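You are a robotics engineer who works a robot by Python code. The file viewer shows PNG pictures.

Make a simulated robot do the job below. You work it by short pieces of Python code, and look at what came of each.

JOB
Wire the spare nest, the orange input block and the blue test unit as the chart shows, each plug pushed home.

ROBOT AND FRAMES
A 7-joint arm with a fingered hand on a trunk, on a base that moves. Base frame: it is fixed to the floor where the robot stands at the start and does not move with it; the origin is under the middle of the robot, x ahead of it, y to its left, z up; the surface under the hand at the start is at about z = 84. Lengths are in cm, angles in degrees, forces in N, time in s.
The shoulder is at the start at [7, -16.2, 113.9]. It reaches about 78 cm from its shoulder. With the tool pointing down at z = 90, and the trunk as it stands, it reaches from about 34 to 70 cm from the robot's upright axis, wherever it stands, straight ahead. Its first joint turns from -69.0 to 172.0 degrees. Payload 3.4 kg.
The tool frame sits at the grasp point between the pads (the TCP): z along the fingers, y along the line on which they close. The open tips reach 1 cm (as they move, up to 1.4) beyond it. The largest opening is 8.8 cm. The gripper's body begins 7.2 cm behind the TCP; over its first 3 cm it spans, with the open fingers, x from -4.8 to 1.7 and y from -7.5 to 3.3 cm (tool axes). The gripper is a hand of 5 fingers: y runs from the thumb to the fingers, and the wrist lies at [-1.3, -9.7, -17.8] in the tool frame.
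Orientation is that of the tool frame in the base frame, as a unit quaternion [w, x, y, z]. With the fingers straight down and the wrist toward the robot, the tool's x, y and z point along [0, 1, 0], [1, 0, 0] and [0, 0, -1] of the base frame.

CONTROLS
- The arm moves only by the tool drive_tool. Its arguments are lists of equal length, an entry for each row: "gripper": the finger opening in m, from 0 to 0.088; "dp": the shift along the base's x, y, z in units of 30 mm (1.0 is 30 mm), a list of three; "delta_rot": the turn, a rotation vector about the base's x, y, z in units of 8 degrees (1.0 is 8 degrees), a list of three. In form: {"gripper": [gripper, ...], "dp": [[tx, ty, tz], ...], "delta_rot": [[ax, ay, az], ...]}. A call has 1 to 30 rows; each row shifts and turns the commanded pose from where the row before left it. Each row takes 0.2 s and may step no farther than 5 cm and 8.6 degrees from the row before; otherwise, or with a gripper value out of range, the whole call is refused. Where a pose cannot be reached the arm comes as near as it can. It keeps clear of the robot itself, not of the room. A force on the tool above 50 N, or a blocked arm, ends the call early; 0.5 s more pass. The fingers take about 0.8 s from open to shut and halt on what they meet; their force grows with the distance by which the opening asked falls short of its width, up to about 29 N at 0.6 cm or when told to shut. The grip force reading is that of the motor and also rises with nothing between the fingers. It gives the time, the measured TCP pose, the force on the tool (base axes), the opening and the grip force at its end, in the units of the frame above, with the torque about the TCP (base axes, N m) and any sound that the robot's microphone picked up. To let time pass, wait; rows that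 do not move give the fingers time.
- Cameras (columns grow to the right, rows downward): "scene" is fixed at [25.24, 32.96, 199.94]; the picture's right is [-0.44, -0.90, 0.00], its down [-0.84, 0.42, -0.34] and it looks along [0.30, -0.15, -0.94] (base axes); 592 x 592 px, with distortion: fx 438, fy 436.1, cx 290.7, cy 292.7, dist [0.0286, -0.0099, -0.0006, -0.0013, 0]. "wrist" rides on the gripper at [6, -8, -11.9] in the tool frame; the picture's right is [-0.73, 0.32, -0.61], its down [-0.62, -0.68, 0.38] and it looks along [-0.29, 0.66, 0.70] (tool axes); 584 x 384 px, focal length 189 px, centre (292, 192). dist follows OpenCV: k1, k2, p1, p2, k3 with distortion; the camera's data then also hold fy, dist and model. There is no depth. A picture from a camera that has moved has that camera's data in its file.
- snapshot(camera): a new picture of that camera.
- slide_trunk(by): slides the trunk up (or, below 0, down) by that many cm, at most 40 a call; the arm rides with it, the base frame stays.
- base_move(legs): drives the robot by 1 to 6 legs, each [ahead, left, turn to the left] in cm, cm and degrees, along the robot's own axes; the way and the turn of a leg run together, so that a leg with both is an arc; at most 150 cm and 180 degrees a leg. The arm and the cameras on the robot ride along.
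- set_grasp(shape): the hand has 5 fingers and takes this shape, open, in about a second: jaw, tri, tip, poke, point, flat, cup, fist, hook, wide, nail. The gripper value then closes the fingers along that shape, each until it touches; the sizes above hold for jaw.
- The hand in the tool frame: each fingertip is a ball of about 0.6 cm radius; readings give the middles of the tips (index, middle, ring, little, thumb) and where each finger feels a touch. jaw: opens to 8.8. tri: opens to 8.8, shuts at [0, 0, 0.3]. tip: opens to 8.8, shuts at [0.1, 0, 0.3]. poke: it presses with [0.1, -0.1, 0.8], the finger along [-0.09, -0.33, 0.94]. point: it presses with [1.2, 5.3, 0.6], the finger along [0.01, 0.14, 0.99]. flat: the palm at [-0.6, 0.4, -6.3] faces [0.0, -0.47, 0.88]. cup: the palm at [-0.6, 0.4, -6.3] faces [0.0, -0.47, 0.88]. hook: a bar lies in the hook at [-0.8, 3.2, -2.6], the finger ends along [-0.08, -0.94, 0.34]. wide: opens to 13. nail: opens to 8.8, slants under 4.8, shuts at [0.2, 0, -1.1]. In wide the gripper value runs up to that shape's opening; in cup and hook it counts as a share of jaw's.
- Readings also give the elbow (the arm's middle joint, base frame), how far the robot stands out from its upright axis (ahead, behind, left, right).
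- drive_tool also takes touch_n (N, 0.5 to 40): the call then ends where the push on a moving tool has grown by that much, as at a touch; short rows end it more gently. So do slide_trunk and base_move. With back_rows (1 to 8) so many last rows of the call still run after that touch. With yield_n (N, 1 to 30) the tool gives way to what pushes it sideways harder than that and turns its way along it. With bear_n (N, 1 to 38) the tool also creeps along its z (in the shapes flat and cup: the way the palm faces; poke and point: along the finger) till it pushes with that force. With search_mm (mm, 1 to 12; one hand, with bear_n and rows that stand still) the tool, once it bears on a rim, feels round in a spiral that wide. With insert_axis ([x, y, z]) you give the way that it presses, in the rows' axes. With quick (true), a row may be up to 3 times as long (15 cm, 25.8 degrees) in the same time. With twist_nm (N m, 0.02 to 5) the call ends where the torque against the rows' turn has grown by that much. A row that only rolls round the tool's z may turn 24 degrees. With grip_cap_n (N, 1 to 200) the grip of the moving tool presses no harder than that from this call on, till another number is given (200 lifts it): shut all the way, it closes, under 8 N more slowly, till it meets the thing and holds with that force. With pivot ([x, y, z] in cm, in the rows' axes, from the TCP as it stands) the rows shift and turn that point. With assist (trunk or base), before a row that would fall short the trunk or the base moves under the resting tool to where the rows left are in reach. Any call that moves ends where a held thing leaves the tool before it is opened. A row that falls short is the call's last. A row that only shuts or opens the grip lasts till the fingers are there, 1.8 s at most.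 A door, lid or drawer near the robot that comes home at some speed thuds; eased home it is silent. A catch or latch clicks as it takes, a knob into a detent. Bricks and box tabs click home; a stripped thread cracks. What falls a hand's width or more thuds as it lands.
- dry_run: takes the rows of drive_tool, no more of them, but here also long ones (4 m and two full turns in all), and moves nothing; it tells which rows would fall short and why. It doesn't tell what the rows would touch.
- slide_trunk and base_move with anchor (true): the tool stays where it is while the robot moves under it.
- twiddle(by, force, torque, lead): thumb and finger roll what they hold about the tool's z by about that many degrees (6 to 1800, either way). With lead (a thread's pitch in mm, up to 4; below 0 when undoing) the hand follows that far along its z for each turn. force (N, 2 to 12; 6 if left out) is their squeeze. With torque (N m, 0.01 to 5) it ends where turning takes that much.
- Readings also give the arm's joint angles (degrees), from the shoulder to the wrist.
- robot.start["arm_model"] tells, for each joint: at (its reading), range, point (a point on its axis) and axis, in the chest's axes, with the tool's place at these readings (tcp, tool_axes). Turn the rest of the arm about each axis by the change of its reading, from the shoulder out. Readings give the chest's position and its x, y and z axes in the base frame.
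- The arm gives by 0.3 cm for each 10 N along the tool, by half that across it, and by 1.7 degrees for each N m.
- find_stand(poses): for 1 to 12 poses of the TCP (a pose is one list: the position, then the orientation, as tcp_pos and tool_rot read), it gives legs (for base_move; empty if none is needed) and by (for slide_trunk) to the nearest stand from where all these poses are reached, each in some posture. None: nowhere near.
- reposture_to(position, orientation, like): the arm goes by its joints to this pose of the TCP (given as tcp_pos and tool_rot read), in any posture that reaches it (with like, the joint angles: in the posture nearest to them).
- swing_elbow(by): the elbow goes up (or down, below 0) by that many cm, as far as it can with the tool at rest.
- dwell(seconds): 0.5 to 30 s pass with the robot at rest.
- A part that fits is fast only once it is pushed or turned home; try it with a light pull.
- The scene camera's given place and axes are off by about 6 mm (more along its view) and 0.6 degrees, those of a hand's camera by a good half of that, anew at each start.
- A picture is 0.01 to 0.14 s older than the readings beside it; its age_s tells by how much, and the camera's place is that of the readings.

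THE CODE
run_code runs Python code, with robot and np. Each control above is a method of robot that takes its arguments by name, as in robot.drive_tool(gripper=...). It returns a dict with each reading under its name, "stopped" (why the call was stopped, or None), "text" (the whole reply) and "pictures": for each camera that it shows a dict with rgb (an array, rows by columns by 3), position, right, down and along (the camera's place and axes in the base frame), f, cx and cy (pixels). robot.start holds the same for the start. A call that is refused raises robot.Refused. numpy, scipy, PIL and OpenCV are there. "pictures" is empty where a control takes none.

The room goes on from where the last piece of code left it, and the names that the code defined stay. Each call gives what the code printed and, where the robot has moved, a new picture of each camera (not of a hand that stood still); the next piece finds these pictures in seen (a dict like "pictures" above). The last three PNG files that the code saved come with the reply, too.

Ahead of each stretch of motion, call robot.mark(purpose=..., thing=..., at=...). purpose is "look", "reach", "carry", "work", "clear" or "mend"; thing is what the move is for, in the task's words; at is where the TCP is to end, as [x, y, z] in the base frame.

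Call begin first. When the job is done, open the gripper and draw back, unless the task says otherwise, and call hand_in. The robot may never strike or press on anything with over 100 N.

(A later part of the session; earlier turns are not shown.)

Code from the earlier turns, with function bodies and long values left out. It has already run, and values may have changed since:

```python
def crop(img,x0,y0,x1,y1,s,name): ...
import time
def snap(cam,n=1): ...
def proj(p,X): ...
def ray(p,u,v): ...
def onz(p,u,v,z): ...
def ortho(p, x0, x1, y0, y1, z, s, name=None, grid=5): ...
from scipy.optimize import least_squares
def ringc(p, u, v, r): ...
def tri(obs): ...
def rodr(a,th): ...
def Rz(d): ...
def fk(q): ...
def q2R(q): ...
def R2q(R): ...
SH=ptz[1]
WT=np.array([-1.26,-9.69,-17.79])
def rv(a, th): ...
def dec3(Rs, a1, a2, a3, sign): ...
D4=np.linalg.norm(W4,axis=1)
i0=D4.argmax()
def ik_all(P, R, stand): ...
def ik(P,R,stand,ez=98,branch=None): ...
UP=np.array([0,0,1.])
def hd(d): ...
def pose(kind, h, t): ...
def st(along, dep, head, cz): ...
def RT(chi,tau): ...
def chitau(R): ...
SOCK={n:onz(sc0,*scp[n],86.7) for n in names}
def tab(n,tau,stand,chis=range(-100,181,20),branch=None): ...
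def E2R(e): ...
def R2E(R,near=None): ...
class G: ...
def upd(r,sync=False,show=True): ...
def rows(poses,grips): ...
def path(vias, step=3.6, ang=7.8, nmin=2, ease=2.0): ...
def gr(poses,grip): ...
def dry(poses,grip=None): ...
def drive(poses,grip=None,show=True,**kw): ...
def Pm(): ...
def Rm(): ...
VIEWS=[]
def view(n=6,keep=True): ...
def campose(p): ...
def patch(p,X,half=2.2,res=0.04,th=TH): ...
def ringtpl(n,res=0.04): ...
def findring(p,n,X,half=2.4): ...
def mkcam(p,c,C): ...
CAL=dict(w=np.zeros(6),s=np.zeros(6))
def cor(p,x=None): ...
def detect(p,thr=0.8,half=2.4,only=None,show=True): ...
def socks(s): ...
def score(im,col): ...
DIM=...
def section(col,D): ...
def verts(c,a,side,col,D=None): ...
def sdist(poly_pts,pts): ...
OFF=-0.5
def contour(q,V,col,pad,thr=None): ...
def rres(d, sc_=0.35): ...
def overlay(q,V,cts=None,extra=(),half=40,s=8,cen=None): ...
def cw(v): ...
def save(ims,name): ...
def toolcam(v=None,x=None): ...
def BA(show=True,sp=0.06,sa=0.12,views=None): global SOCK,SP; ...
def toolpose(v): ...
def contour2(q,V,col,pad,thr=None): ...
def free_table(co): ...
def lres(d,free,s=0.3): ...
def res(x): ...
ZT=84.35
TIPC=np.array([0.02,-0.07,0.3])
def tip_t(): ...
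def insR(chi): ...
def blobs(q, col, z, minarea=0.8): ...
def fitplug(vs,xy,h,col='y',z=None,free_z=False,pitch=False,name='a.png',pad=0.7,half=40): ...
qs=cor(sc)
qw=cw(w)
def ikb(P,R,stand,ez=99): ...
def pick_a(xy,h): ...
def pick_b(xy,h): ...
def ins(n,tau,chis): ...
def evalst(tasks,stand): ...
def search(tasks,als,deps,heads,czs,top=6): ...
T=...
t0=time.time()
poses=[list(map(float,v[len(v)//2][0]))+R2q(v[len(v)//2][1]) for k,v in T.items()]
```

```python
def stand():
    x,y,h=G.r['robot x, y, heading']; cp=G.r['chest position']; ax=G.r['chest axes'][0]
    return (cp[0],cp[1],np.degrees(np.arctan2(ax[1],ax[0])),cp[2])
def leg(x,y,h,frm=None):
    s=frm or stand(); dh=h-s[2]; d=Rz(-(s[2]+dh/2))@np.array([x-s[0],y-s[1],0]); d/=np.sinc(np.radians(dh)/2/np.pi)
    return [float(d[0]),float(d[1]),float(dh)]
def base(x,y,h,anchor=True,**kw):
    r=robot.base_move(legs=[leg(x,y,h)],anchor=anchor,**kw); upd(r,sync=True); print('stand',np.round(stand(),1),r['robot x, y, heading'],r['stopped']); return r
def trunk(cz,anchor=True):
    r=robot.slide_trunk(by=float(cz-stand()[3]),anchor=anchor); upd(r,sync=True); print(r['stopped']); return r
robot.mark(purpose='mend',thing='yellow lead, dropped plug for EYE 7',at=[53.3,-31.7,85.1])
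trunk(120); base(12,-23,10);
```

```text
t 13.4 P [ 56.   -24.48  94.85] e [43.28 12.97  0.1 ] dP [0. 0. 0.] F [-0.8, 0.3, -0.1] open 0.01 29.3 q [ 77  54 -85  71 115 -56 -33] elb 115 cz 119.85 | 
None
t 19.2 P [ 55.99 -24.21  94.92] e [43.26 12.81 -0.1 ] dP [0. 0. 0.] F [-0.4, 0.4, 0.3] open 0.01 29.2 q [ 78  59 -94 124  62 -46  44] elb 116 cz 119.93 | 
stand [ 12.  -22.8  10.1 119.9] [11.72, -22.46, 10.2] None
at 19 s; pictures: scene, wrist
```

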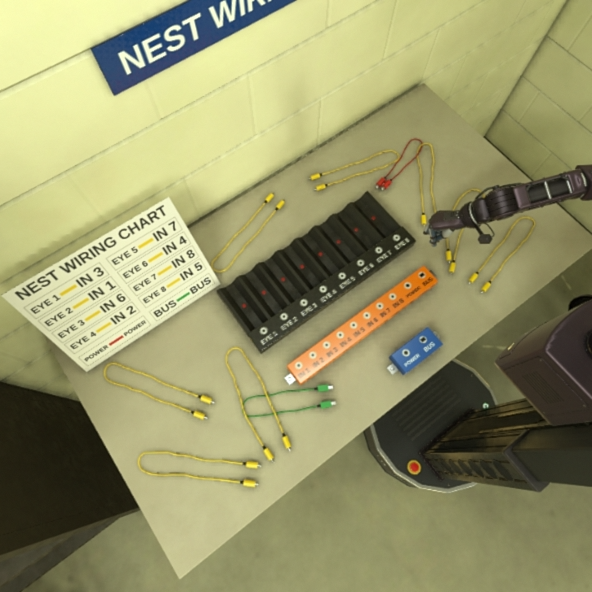

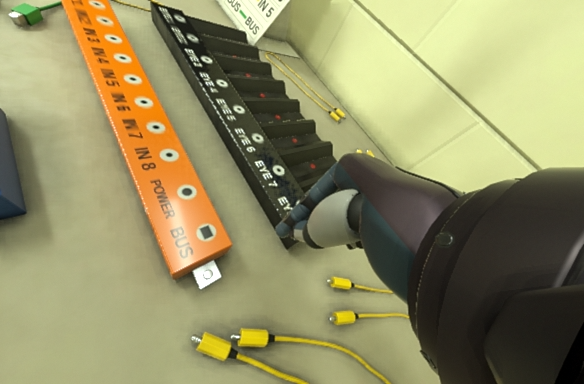

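```python
def locate(v,thr=0.92,sp=0.12,sa=0.15,show=True):
    v['dx']=np.zeros(6); detect(v,thr,half=1.9,show=False); ns=list(v['obs'])
    if ns:
        X=np.array([SOCK[n] for n in ns]); U=np.array([v['obs'][n] for n in ns])
        f=lambda d: np.r_[(proj(cor(v,CAL['w']+d),X)+OFF-U).ravel()/0.1,d[:3]/sp,d[3:]/sa]
        o=least_squares(f,np.zeros(6),loss='soft_l1',f_scale=1.5); v['dx']=o.x; rms=np.sqrt((o.fun[:-6]**2).mean())*0.1
    else: rms=0
    Pt,Rt=toolpose(v); G.Pt,G.Rt=Pt,Rt
    if show: print('located by',len(ns),'rms %.2f'%rms,'dx',v['dx'],'true-cmd',Pt-G.P,R2E(Rt,G.e[0])-G.e,'true-read',Pt-v['P'])
    return Pt,Rt
w=view(6); locate(w)
cA,hA=fitplug([cw(w)],(53.3,-31.7),150,name=None)
e=(hA-90,42,0); Rg=E2R(e); Pg=cA-Rg@TIPC
ps=path([(Pg-3.5*Rg[:,2]+[0,0,0.3],e)]); print(len(ps),dry(ps,0.018)['text'])
r=drive(ps,0.018); print(r['fingertips'])
w=view(6); locate(w); cA,hA=fitplug([cw(w)],cA,hA)
crop(w['rgb'],220,140,380,300,7,'b.png')
```

```text
located by 12 rms 0.03 dx [-0.07  0.03  0.02  0.06  0.09  0.08] true-cmd [-0.1  -0.   -0.03] [-0.09 -0.13 -0.06] true-read [-0.1  -0.   -0.03]
plug [ 53.23 -31.7   85.  ] heading 151.0 pitch -0.0 rms 0.23
7 every row is in reach
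fingertips at the last pose, as now bent (base frame): [[55.0, -32.9, 88.3], [58.1, -34.5, 90.6], [59.2, -35.5, 90.3], [60.1, -36.1, 90.0], [55.8, -32.9, 87.7]]
t 24.7 P [ 55.58 -32.78  88.28] e [60.92 41.93 -0.15] dP [0.08 0.09 0.17] F [-0.2, -0.1, -0.2] open 1.83 0.1 q [ 60  60 -85  85 136 -57 -39] elb 111 cz 119.93 | joints allow a turn about the tool's z of: [150.0, -30.0]
[[0.0, 1.52, 0.34], [-0.66, -0.3, -4.07], [-2.12, -0.66, -4.7], [-3.1, -0.73, -5.16], [0.05, -1.53, 0.18]]
located by 4 rms 0.03 dx [ 0.14  0.1   0.02 -0.09  0.02 -0.02] true-cmd [0.01 0.1  0.05] [-0.12 -0.1  -0.12] true-read [-0.07  0.   -0.12]
plug [ 53.32 -31.85  85.  ] heading 159.0 pitch 0.0 rms 0.74
at 25 s; pictures: scene, wrist, a.png, b.png
```

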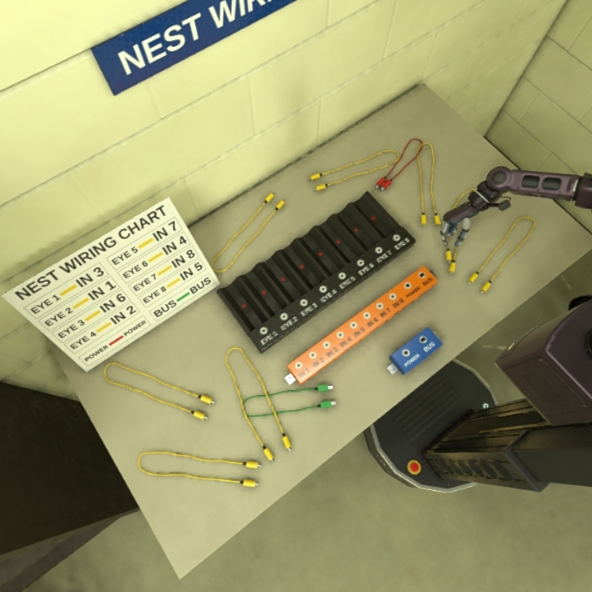

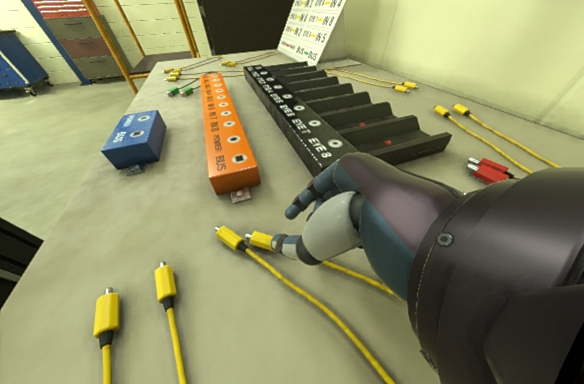

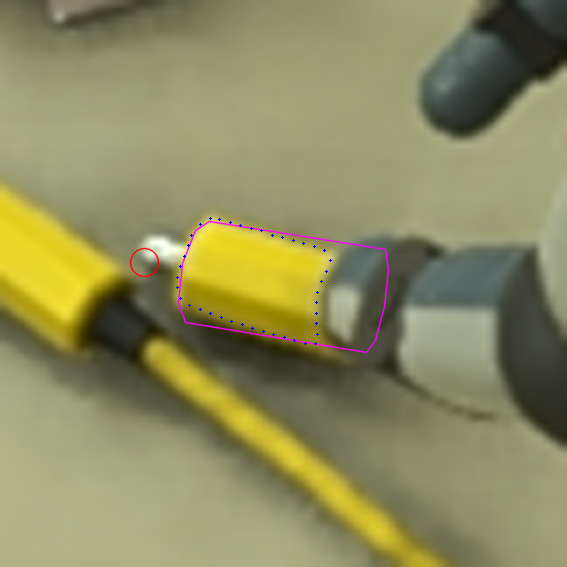

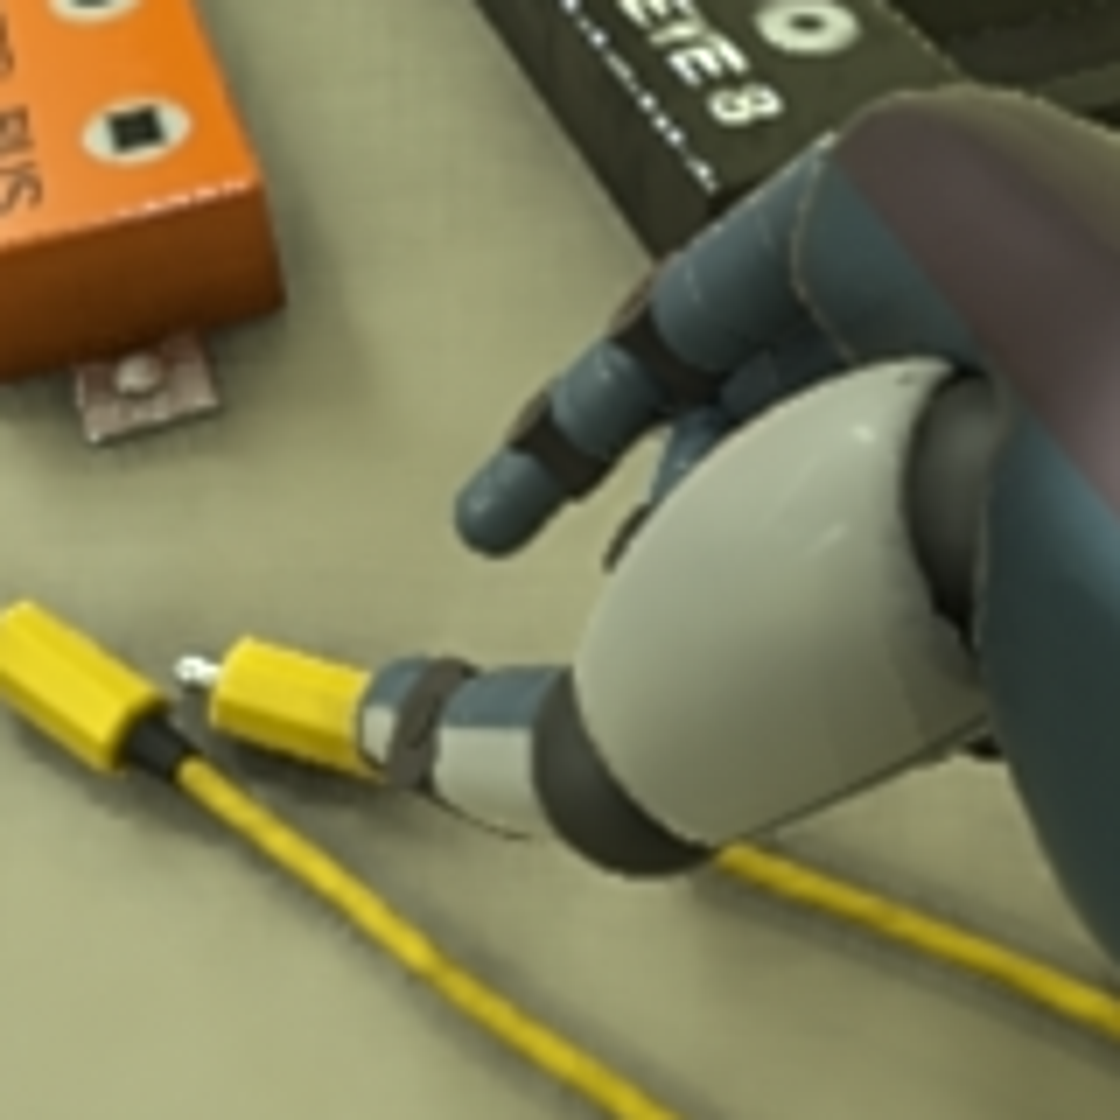

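```python
cA,hA=np.array([53.24,-31.69,ZT+0.65]),151
qw=cw(w); save([overlay(qw,verts(cA,hd(hA),hd(hA+90),'y'),None,[(G.Pt+G.Rt@t,0.55) for t in w['tips'][[0,4]]])],'b.png')
TIPC=np.array([0.02,-0.03,0.27])
e=(hA-90,42,0); Rg=E2R(e); Pg=cA-0.1*hd(hA)-Rg@TIPC-(G.Pt-G.P)
ps=path([(Pg-0.5*Rg[:,2]+[0,0,0.6],e),(Pg,e)],step=0.8,ease=2.5)
r=drive(ps,0.018); print(len(ps),r['fingertips'])
w=view(3); locate(w); wopen=w
save([overlay(cw(w),verts(cA,hd(hA),hd(hA+90),'y'),None,[(G.Pt+G.Rt@t,0.55) for t in w['tips'][[0,4]]])],'a.png')
```

```text
t 27.1 P [ 53.49 -31.74  85.23] e [60.95 41.8  -0.07] dP [-0.01  0.16  0.1 ] F [1.0, 0.1, 1.2] open 1.96 0.1 q [ 56  60 -88  87 136 -52 -42] elb 110 cz 120.18 | joints allow a turn about the tool's z of: [160.0, -40.0]
7 [[0.0, 1.52, 0.34], [-0.66, -0.3, -4.07], [-2.12, -0.66, -4.7], [-3.1, -0.73, -5.16], [0.06, -1.6, 0.2]]
located by 5 rms 0.03 dx [ 0.19  0.02  0.12 -0.03  0.02 -0.01] true-cmd [-0.01  0.12  0.05] [-0.07 -0.14 -0.01] true-read [-0.   -0.04 -0.04]
at 27 s; pictures: scene, wrist, b.png, a.png
```

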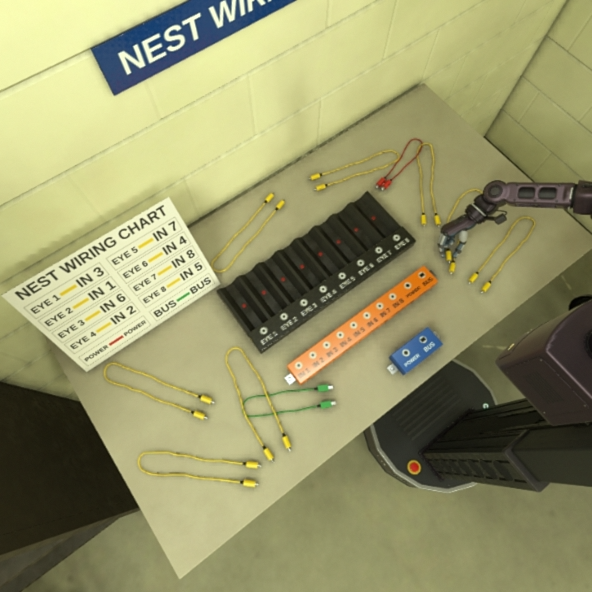

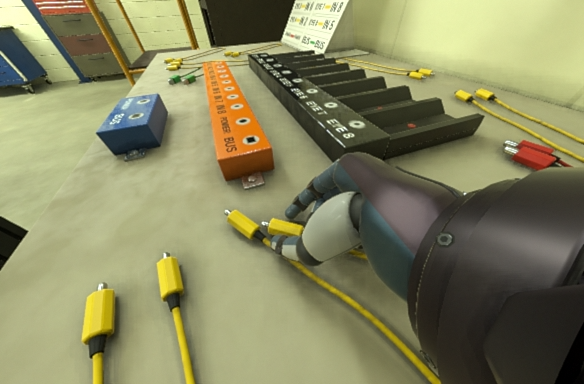

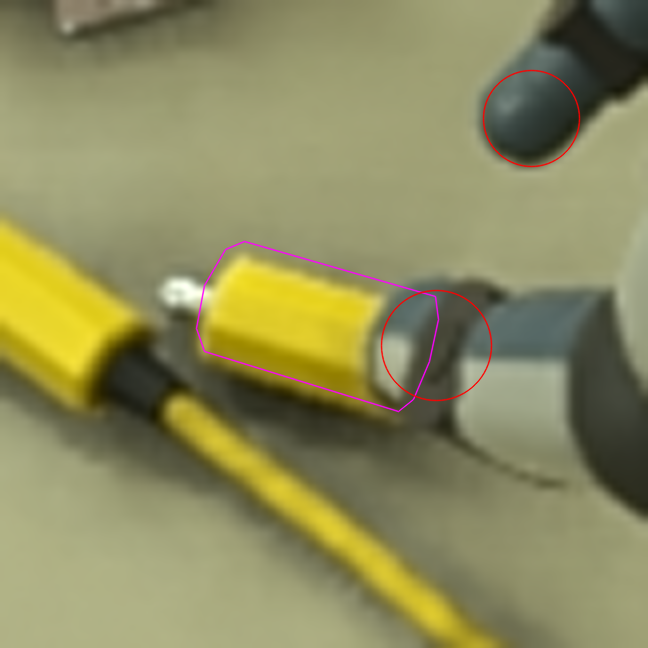

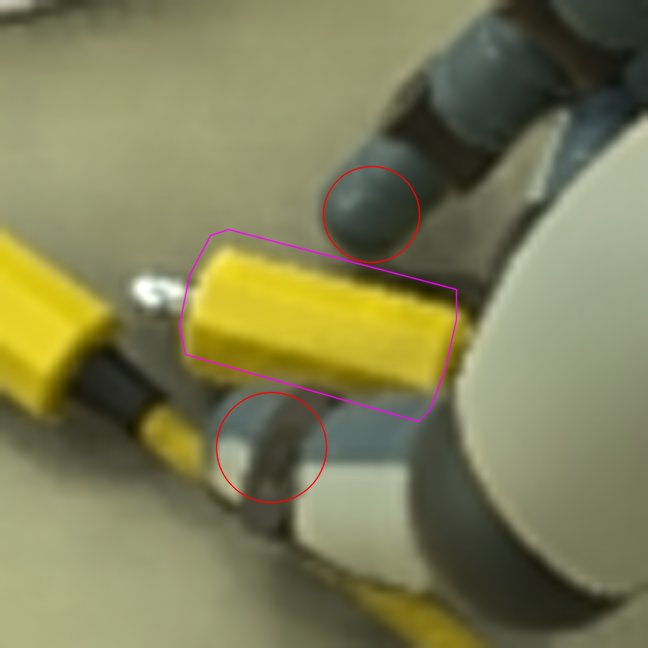

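```python
BA()
vs=[cw(v) for v in VIEWS]
for v in VIEWS: print(v['t'] if 't' in v else 0,len(v['obs']),v['dx'])
fitplug([vs[0],vs[-2],vs[-1]],(44.4,-34.2),112,free_z=True,name='a.png',pad=0.4)
fitplug([vs[0],vs[-2],vs[-1]],(40.55,-35.75),112,free_z=True,name='b.png',pad=0.4)
fitplug([vs[3],vs[4],vs[-2]],(49.7,-30.6),135,free_z=True,name='c.png',pad=0.4)
```

```text
SP [59.98  2.87 87.47 10.08  6.68 46.28  5.89 87.27 10.09  4.59 21.52 26.81 34.53 -7.74 87.71  9.99  5.97] 
sd [0.08 0.08 0.07 0.13 0.02 0.08 0.08 0.07 0.12 0.01 0.05 0.06 0.07 0.07 0.1  0.18 0.02] 
w [ 0.05 -0.13 -0.54 -0.28 -0.06  0.04] [0.04 0.04 0.08 0.08 0.11 0.1 ] 
s [-0.08 -0.17 -0.37  0.42 -0.01 -0.  ] 
rms [0.03 0.03 0.04 0.04 0.03 0.03 0.03 0.04] cost 23.31857432134504
0 17 [-0.02 -0.03  0.05  0.05 -0.05 -0.02]
3.5 14 [-0.06  0.03 -0.    0.02  0.04 -0.04]
7.8 10 [-0.01 -0.03 -0.09 -0.09 -0.11  0.03]
11.7 12 [ 0.02  0.01 -0.13 -0.    0.03 -0.02]
19.2 12 [-0.05  0.01 -0.02  0.03  0.03  0.07]
24.7 4 [ 0.05  0.06 -0.   -0.08  0.03 -0.01]
27.1 5 [ 0.09 -0.02  0.09  0.    0.04  0.01]
plug [ 44.35 -34.14  84.83] heading 112.7 pitch 0.0 rms 0.56
plug [ 40.46 -35.68  84.78] heading 112.5 pitch 0.0 rms 0.46
plug [ 49.69 -30.68  84.84] heading 134.8 pitch 0.0 rms 0.38
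at 27 s; pictures: a.png, b.png, c.png
```

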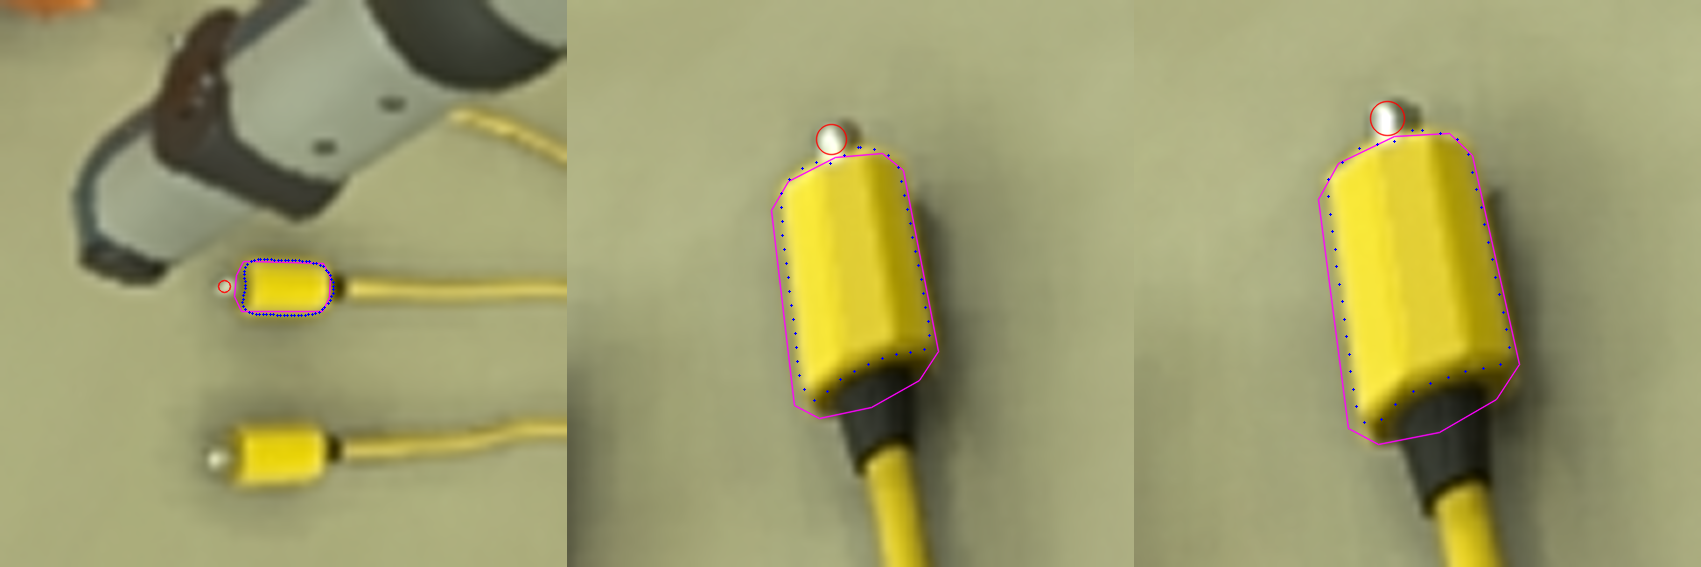

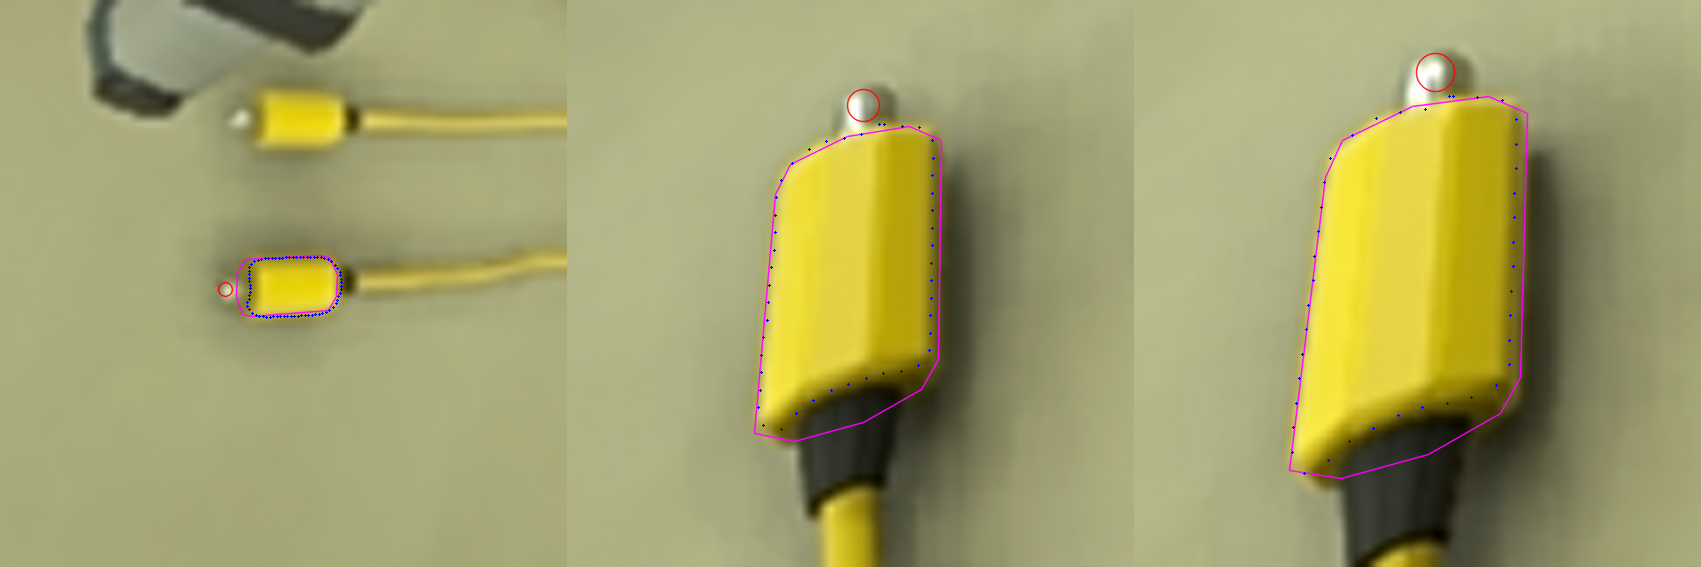

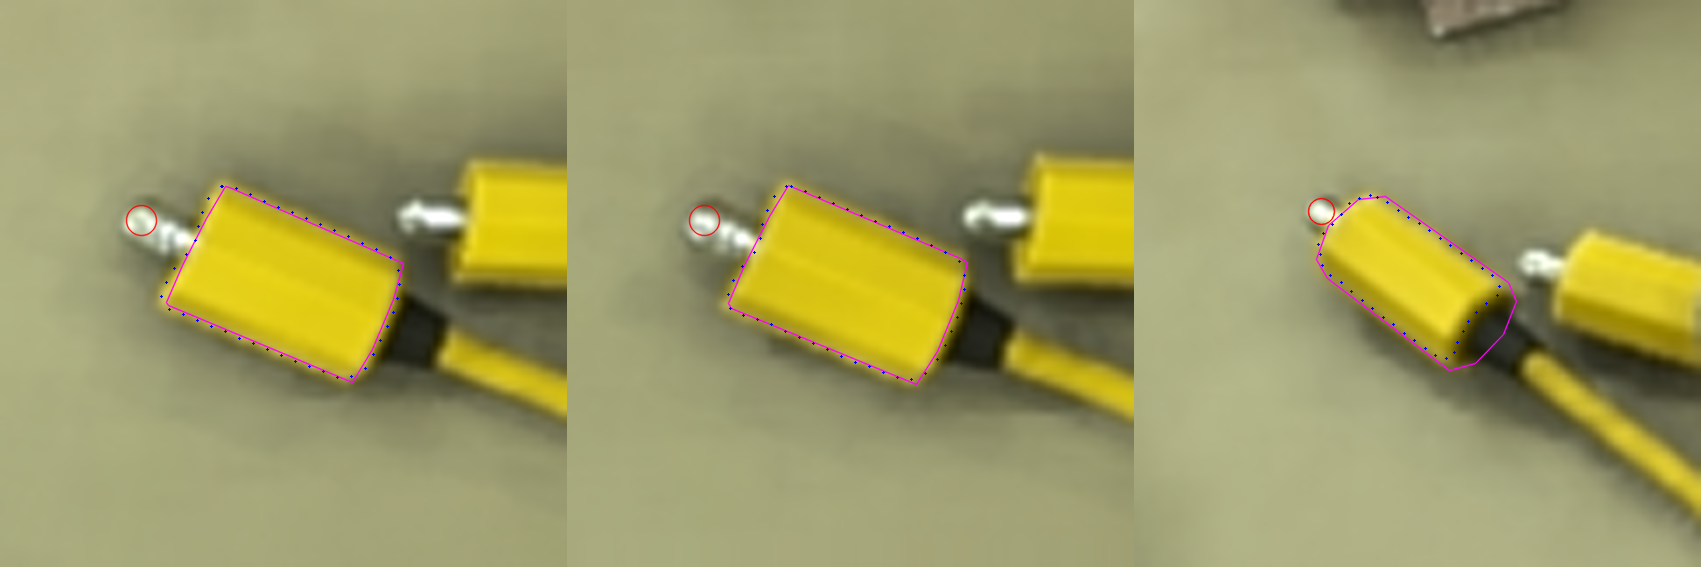

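```python
ZT=84.18; DIM['y']=dict(L=2.6,W=1.28,H=1.28,pin=1.0,pr=0.27)
Pt,Rt=toolpose(w); tp=[Pt+Rt@t for t in w['tips'][[0,4]]]; print(tp)
dz=ZT+0.64-np.mean(tp,0)[2]; print(dz)
P1=G.P+[0,0,dz]
r=drive([(G.P+[0,0,dz*.6],G.R),(P1,G.R),(P1,G.R),(P1,G.R)],[0.018,0.018,0.018,0.0],grip_cap_n=9); print(r['fingertips'])
w=view(2,keep=False); crop(w['rgb'],240,190,340,280,10,'a.png')
```

```text
[array([ 53.94, -30.32,  84.99]), array([ 52.46, -33.07,  85.13])]
-0.2381465448817437
t 29.1 P [ 53.39 -31.6   85.08] e [60.93 42.03 -0.12] dP [-0.11  0.3   0.19] F [0.0, -1.2, 3.0] open 0.83 9.4 q [ 56  60 -88  87 136 -52 -42] elb 110 cz 120.18 | mean force: [0.42, -1.26, 3.97] / touch: [[0.15, 0.67, 0.4], -, -, -, [0.05, -0.59, 0.32]] / joints allow a turn about the tool's z of: [160.0, -40.0]
[[0.27, 1.05, 0.34], [-0.65, -0.29, -4.56], [-2.01, -0.54, -5.03], [-2.92, -0.56, -5.54], [0.19, -0.99, 0.29]]
at 29 s; pictures: scene, wrist, a.png
```

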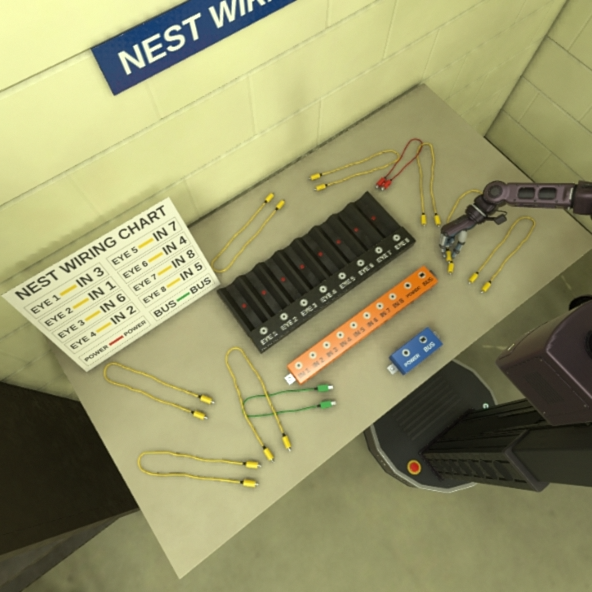

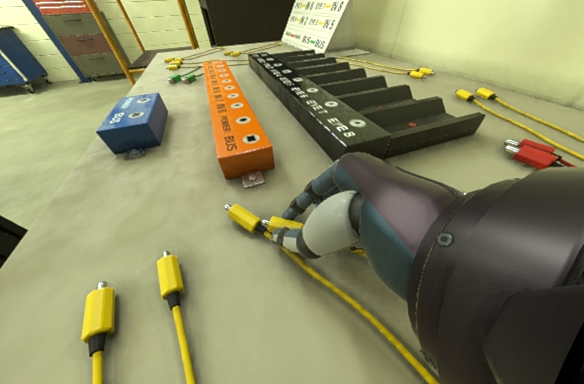

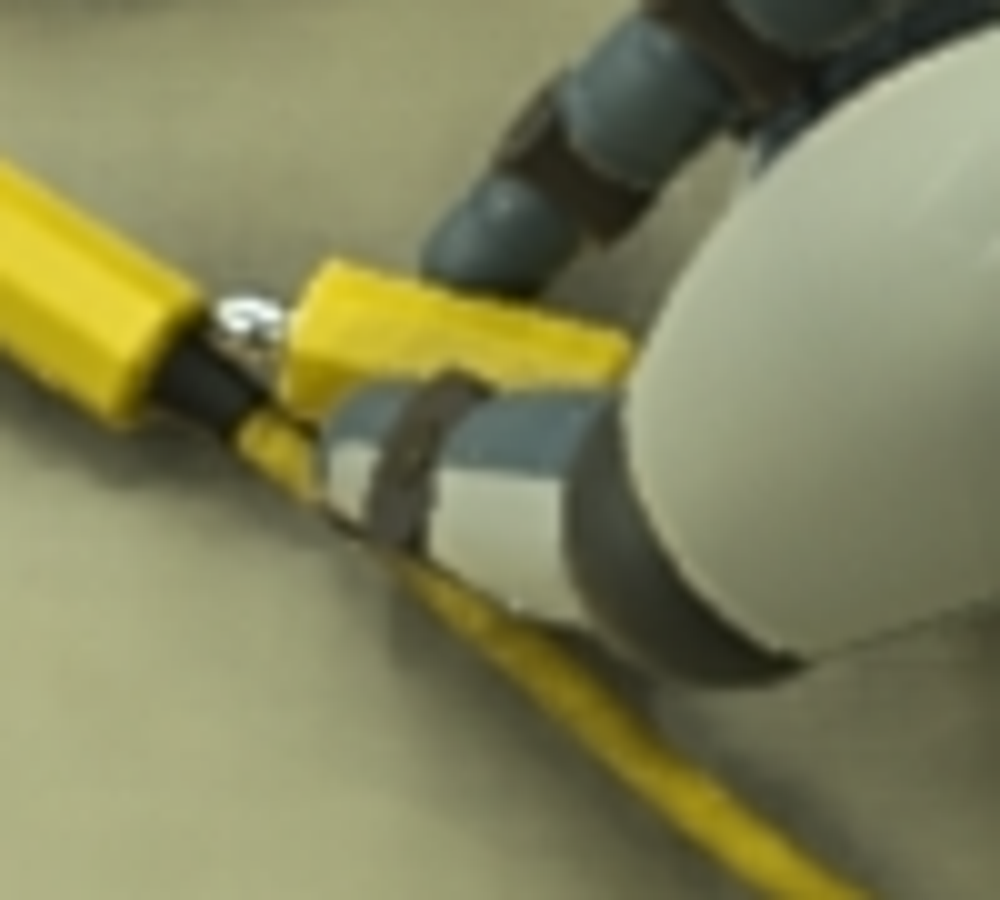

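```python
r=drive(path([(G.P+[0.3,0,3.0],G.e+[0,-2,0])],step=1.0),0.0); print(r['fingertips'])
w=view(2,keep=False); crop(w['rgb'],240,190,340,280,10,'a.png')
rr=robot.snapshot(camera='wrist'); print({k:v for k,v in rr.items() if k!='pictures'})
```

```text
t 30.7 P [ 53.58 -31.79  87.99] e [60.94 40.04 -0.26] dP [-0.22  0.11  0.1 ] F [0.2, 0.4, 0.0] open 0.77 3.7 q [ 60  62 -87  93 133 -51 -37] elb 112 cz 120.18 | touch: [[0.02, 0.82, 0.47], -, -, -, [-0.06, -0.55, 0.41]] / joints allow a turn about the tool's z of: [160.0, -40.0]
[[0.1, 1.12, 0.4], [-0.74, -0.27, -4.95], [-2.1, -0.37, -5.48], [-3.14, -0.5, -5.88], [-0.01, -0.96, 0.28]]
{'stopped': None, 'text': 'taken', 'taken': ''}
at 31 s; pictures: scene, wrist, a.png
```

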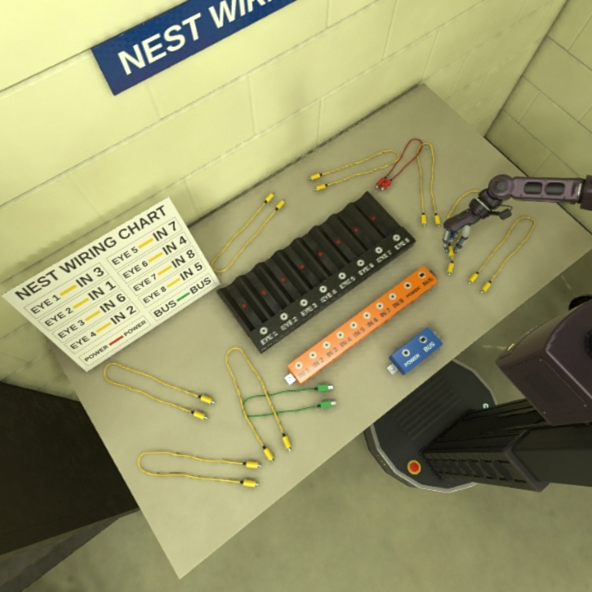

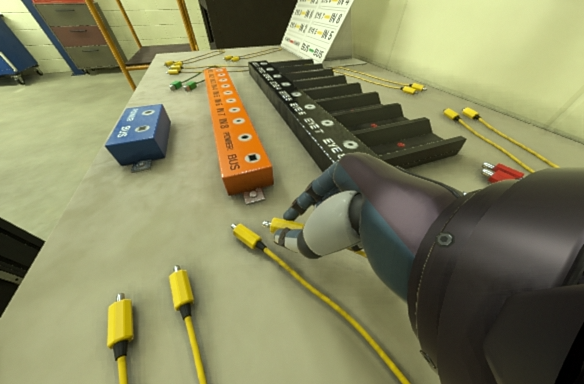

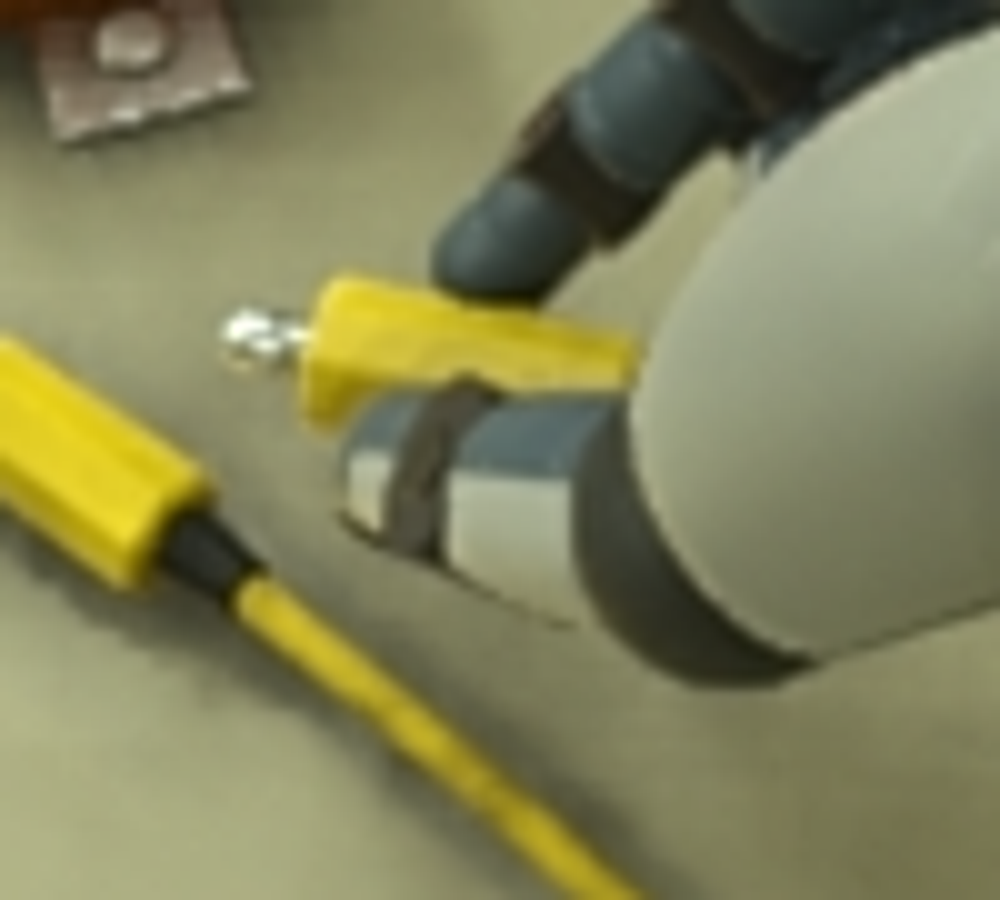

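```python
for i in range(3):
    r=robot.dwell(seconds=1.0); upd(r); print(r['fingertips'][0],r['fingertips'][4])
w2=view(2,keep=False); crop(w2['rgb'],240,190,340,280,10,'a.png')
```

```text
t 31.9 P [ 53.57 -31.78  87.97] e [60.94 40.04 -0.26] dP [-0.23  0.12  0.08] F [-0.4, 0.3, -0.2] open 0.73 4.1 q [ 60  62 -87  92 134 -51 -37] elb 112 cz 120.18 | mean force: [0.02, 0.13, -0.22] / touch: [[-0.07, 0.76, 0.55], -, -, -, [-0.08, -0.49, 0.37]]
[-0.04, 1.11, 0.37] [-0.01, -0.96, 0.28]
t 32.9 P [ 53.57 -31.79  87.97] e [60.94 40.04 -0.26] dP [-0.23  0.11  0.08] F [0.9, 0.3, 0.0] open 0.73 3.7 q [ 60  62 -87  92 134 -51 -37] elb 112 cz 120.18 | mean force: [0.03, 0.19, -0.22] / touch: [[-0.08, 0.85, 0.53], -, -, -, [-0.07, -0.6, 0.37]]
[-0.04, 1.11, 0.37] [-0.14, -0.93, 0.27]
t 34.0 P [ 53.57 -31.79  87.97] e [60.94 40.04 -0.26] dP [-0.23  0.11  0.08] F [0.3, -0.8, 0.7] open 0.01 8.5 q [ 60  62 -87  92 133 -51 -37] elb 112 cz 120.18 | mean force: [0.07, -0.02, -0.14]
[0.26, 0.08, 0.32] [-0.23, -0.65, 0.3]
at 34 s; pictures: scene, wrist, a.png
```

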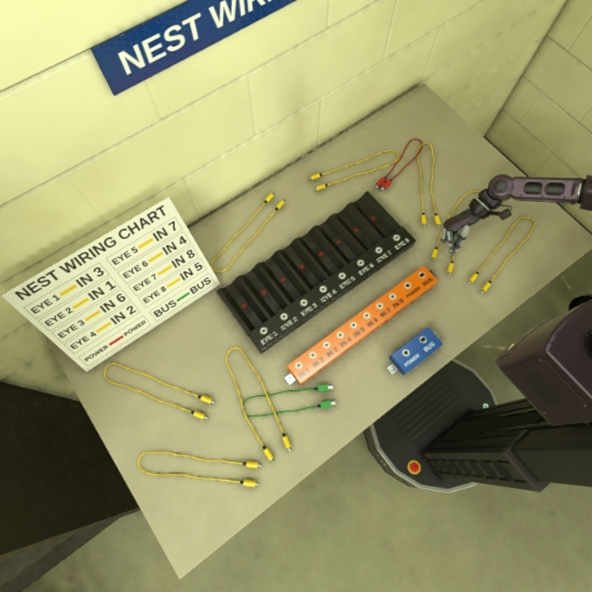

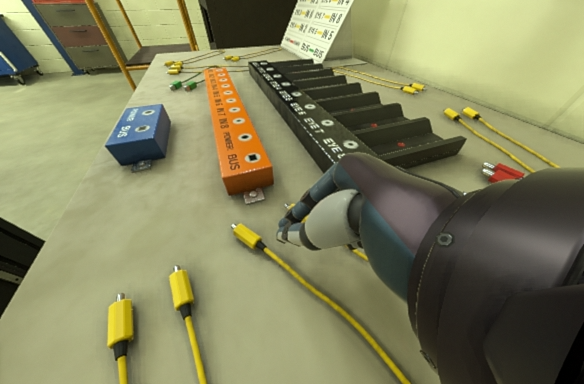

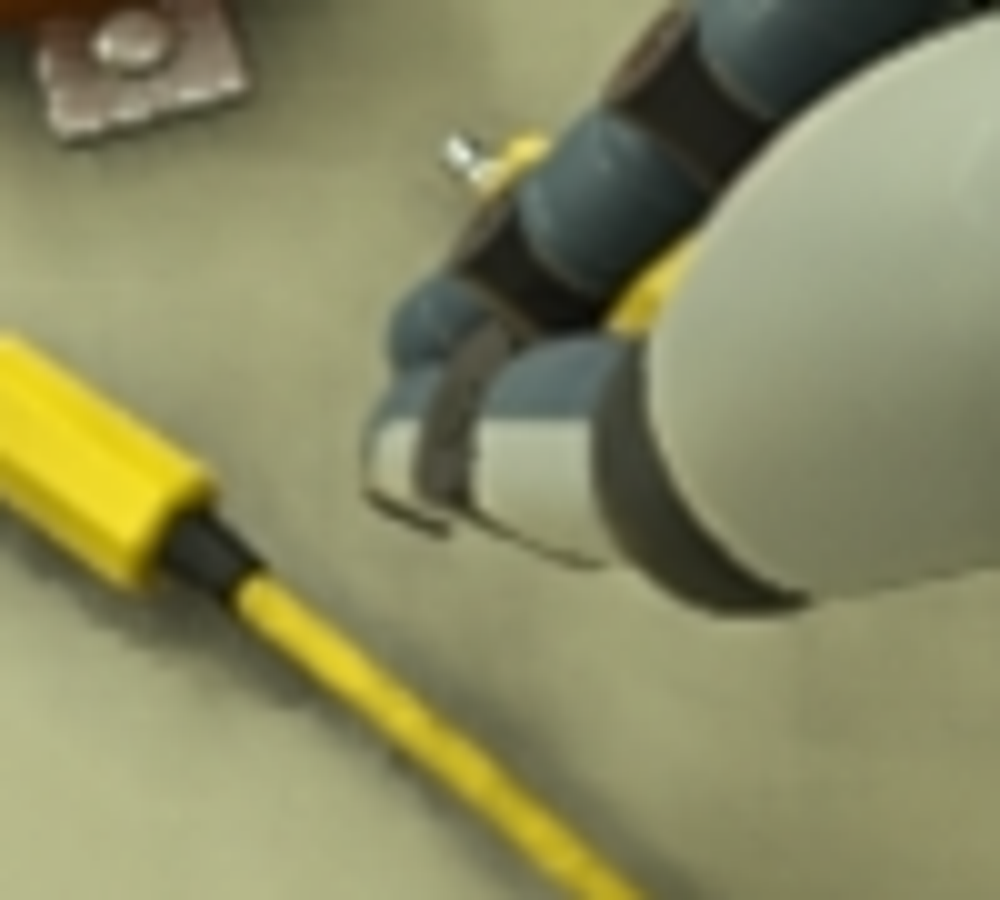

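```python
sc=snap('scene',3); qs=cor(sc)
for b in blobs(qs,'y',ZT+.64):
    if b[0][1]<-20 and b[0][0]<70: print(b)
ortho(qs,38,72,-60,-18,ZT+.64,30,'a.png',grid=2);
for v in VIEWS: 
    P_,R_=toolpose(v); print(P_,P_-v['P'])
```

```text
(array([ 66.83, -31.72]), np.float64(150.1767071101686), np.float64(3.3899999999999997))
(array([ 64.87, -35.31]), np.float64(158.0541461522638), np.float64(3.4200000000000004))
(array([ 55.84, -28.59]), np.float64(130.34342984085816), np.float64(2.95))
(array([ 50.03, -30.2 ]), np.float64(131.06760337439138), np.float64(3.13))
(array([ 44.51, -34.28]), np.float64(111.7491321638897), np.float64(3.35))
(array([ 40.62, -35.87]), np.float64(111.71531654391998), np.float64(3.3600000000000003))
[ 42.85 -15.88 110.7 ] [-0.07 -0.13 -0.03]
[ 53.62 -31.66  89.2 ] [-0.04  0.02 -0.  ]
[ 53.51 -28.59  85.02] [-0.09 -0.12 -0.03]
[ 55.87 -24.72  94.84] [-0.06 -0.15 -0.03]
[ 55.88 -24.22  94.93] [-0.11 -0.01  0.01]
[ 55.43 -32.75  88.22] [-0.15  0.03 -0.06]
[ 53.4  -31.76  85.24] [-0.09 -0.02  0.01]
at 37 s; pictures: a.png
```

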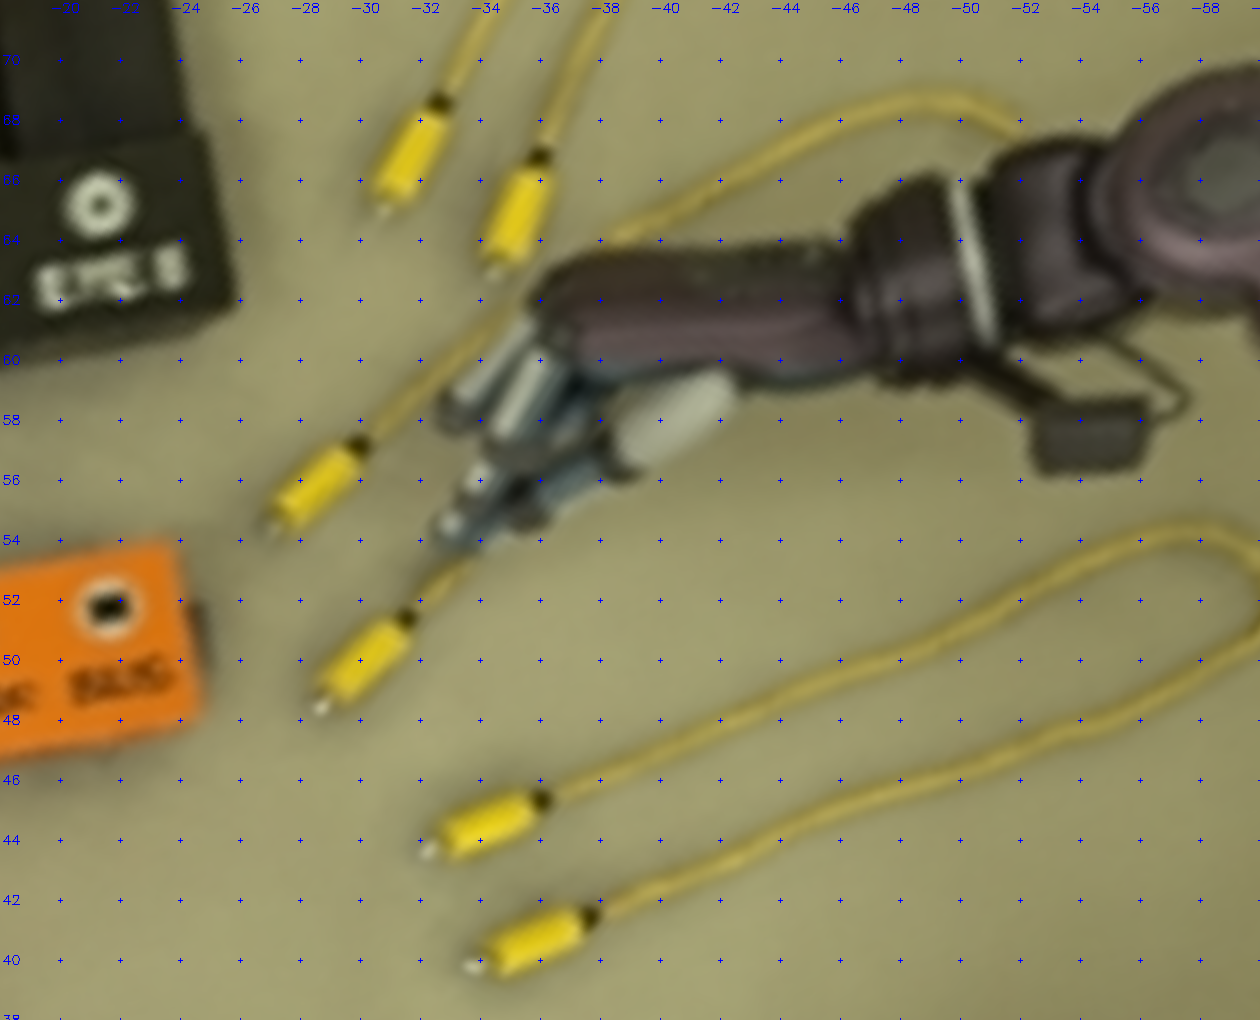

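```python
def handmask(v,pts,grow=0.0):
    # True where a pixel may be covered by the thumb or index
    tc=toolcam(); ti,tt=v['tips'][0],v['tips'][4]; out=np.zeros(len(pts),bool)
    for a,b,ra,rb in[(tt,tt+[0.1,-0.8,-1.0],0.66,0.78),(tt+[0.1,-0.8,-1.0],tt*[1,.6,1]+[0,-2.0,-3.6],0.78,0.85),(ti,ti+[0.1,1.3,-1.6],0.56,0.62)]:
        for s in np.linspace(0,1,7):
            X=a+(b-a)*s; out|=np.linalg.norm(pts-(proj(tc,X)+OFF),axis=1)<(ra+(rb-ra)*s+grow)*tc['f']/((X-tc['position'])@tc['along'])
    out|=(pts[:,0]>299.5)&(pts[:,1]>196)&(pts[:,1]<270)
    return out
def fitplug(vs,xy,h,col='y',z=None,free_z=False,pitch=False,name='a.png',pad=0.7,half=40):
    D=DIM[col]; z=ZT+D['H']/2 if z is None else z; x=np.r_[xy[:2],h,z,0.]
    def mk(x):
        a=hd(x[2])*np.cos(np.radians(x[4]))+UP*np.sin(np.radians(x[4])); return np.r_[x[:2],x[3]],a,verts(np.r_[x[:2],x[3]],a,hd(x[2]+90),col)
    for it in range(2):
        V=mk(x)[2]; cs=[contour2(q,V,col,(pad if it==0 else 0.35)*q['f']/np.linalg.norm(V.mean(0)-q['position'])) for q in vs]
        fr=[None if c is None else (np.ones(len(c[0]),bool) if 'dist' in q else free_table(c[1])&~(handmask(q,c[0],0.15) if 'tips' in q else np.zeros(len(c[0]),bool))) for q,c in zip(vs,cs)]
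        def res(x):
            V=mk(x)[2]
            return np.concatenate([lres(sdist(proj(q,V)+OFF,c[0])-(-0.1 if 'dist' in q else 0.0),f) for q,c,f in zip(vs,cs,fr) if c is not None]+[[(x[3]-z)*(0.1 if free_z else 300),x[4]*(0.02 if pitch else 10)]])
        o=least_squares(res,x,x_scale=[1,1,20,1,20]); x=o.x
    c,a,V=mk(x)
    ims=[overlay(q,V,None if k is None else k[0][f][::2],[(c+a*(D['L']/2+D['pin']-D['pr']),D['pr'])],half=half//(2 if 'dist' in q else 1),s=(14 if 'dist' in q else 7)) for q,k,f in zip(vs,cs,fr)]
    if name: save(ims,name)
    G.pitch=x[4]
    print('plug',c,'heading %.1f pitch %.1f rms %.2f'%(x[2],x[4],np.sqrt(2*o.cost/len(o.fun))))
    return c,x[2]
cA,hA=fitplug([qs],(55.8,-28.6),130,name=None)
robot.mark(purpose='mend',thing='yellow lead, dropped plug for EYE 7',at=cA.tolist())
e=(hA-90,41,0); Rg=E2R(e); Pg=cA-Rg@TIPC
ps=path([(Pg-5.5*Rg[:,2],e)],step=2); print(len(ps),dry(ps,0.024)['text'])
r=drive(ps,0.024); print(r['fingertips'])
w=view(4); locate(w); cA,hA=fitplug([cw(w),qs],cA,hA,free_z=True)
```

```text
plug [ 55.61 -28.61  84.82] heading 132.9 pitch 0.0 rms 0.26
5 every row is in reach
fingertips at the last pose, as now bent (base frame): [[58.1, -30.8, 89.1], [60.2, -33.8, 92.0], [61.0, -35.1, 91.6], [61.6, -35.9, 91.3], [57.7, -31.5, 88.9]]
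t 38.4 P [ 58.23 -31.14  89.32] e [43.14 41.12  0.22] dP [0.01 0.23 0.16] F [-0.6, -1.1, -0.5] open 2.32 0.1 q [ 60  64 -86  94 132 -39 -23] elb 112 cz 120.18 | joints allow a turn about the tool's z of: [150.0, -50.0]
[[-0.02, 1.86, 0.29], [-0.67, -0.32, -4.04], [-2.07, -0.56, -4.76], [-3.1, -0.69, -5.2], [-0.04, -1.95, 0.19]]
located by 8 rms 0.06 dx [-0.01  0.09 -0.08 -0.1  -0.3   0.01] true-cmd [-0.19  0.19  0.03] [0.2  0.16 0.29] true-read [-0.2  -0.05 -0.13]
plug [ 55.48 -28.46  84.86] heading 132.9 pitch 0.0 rms 0.39
at 38 s; pictures: scene, wrist, a.png
```

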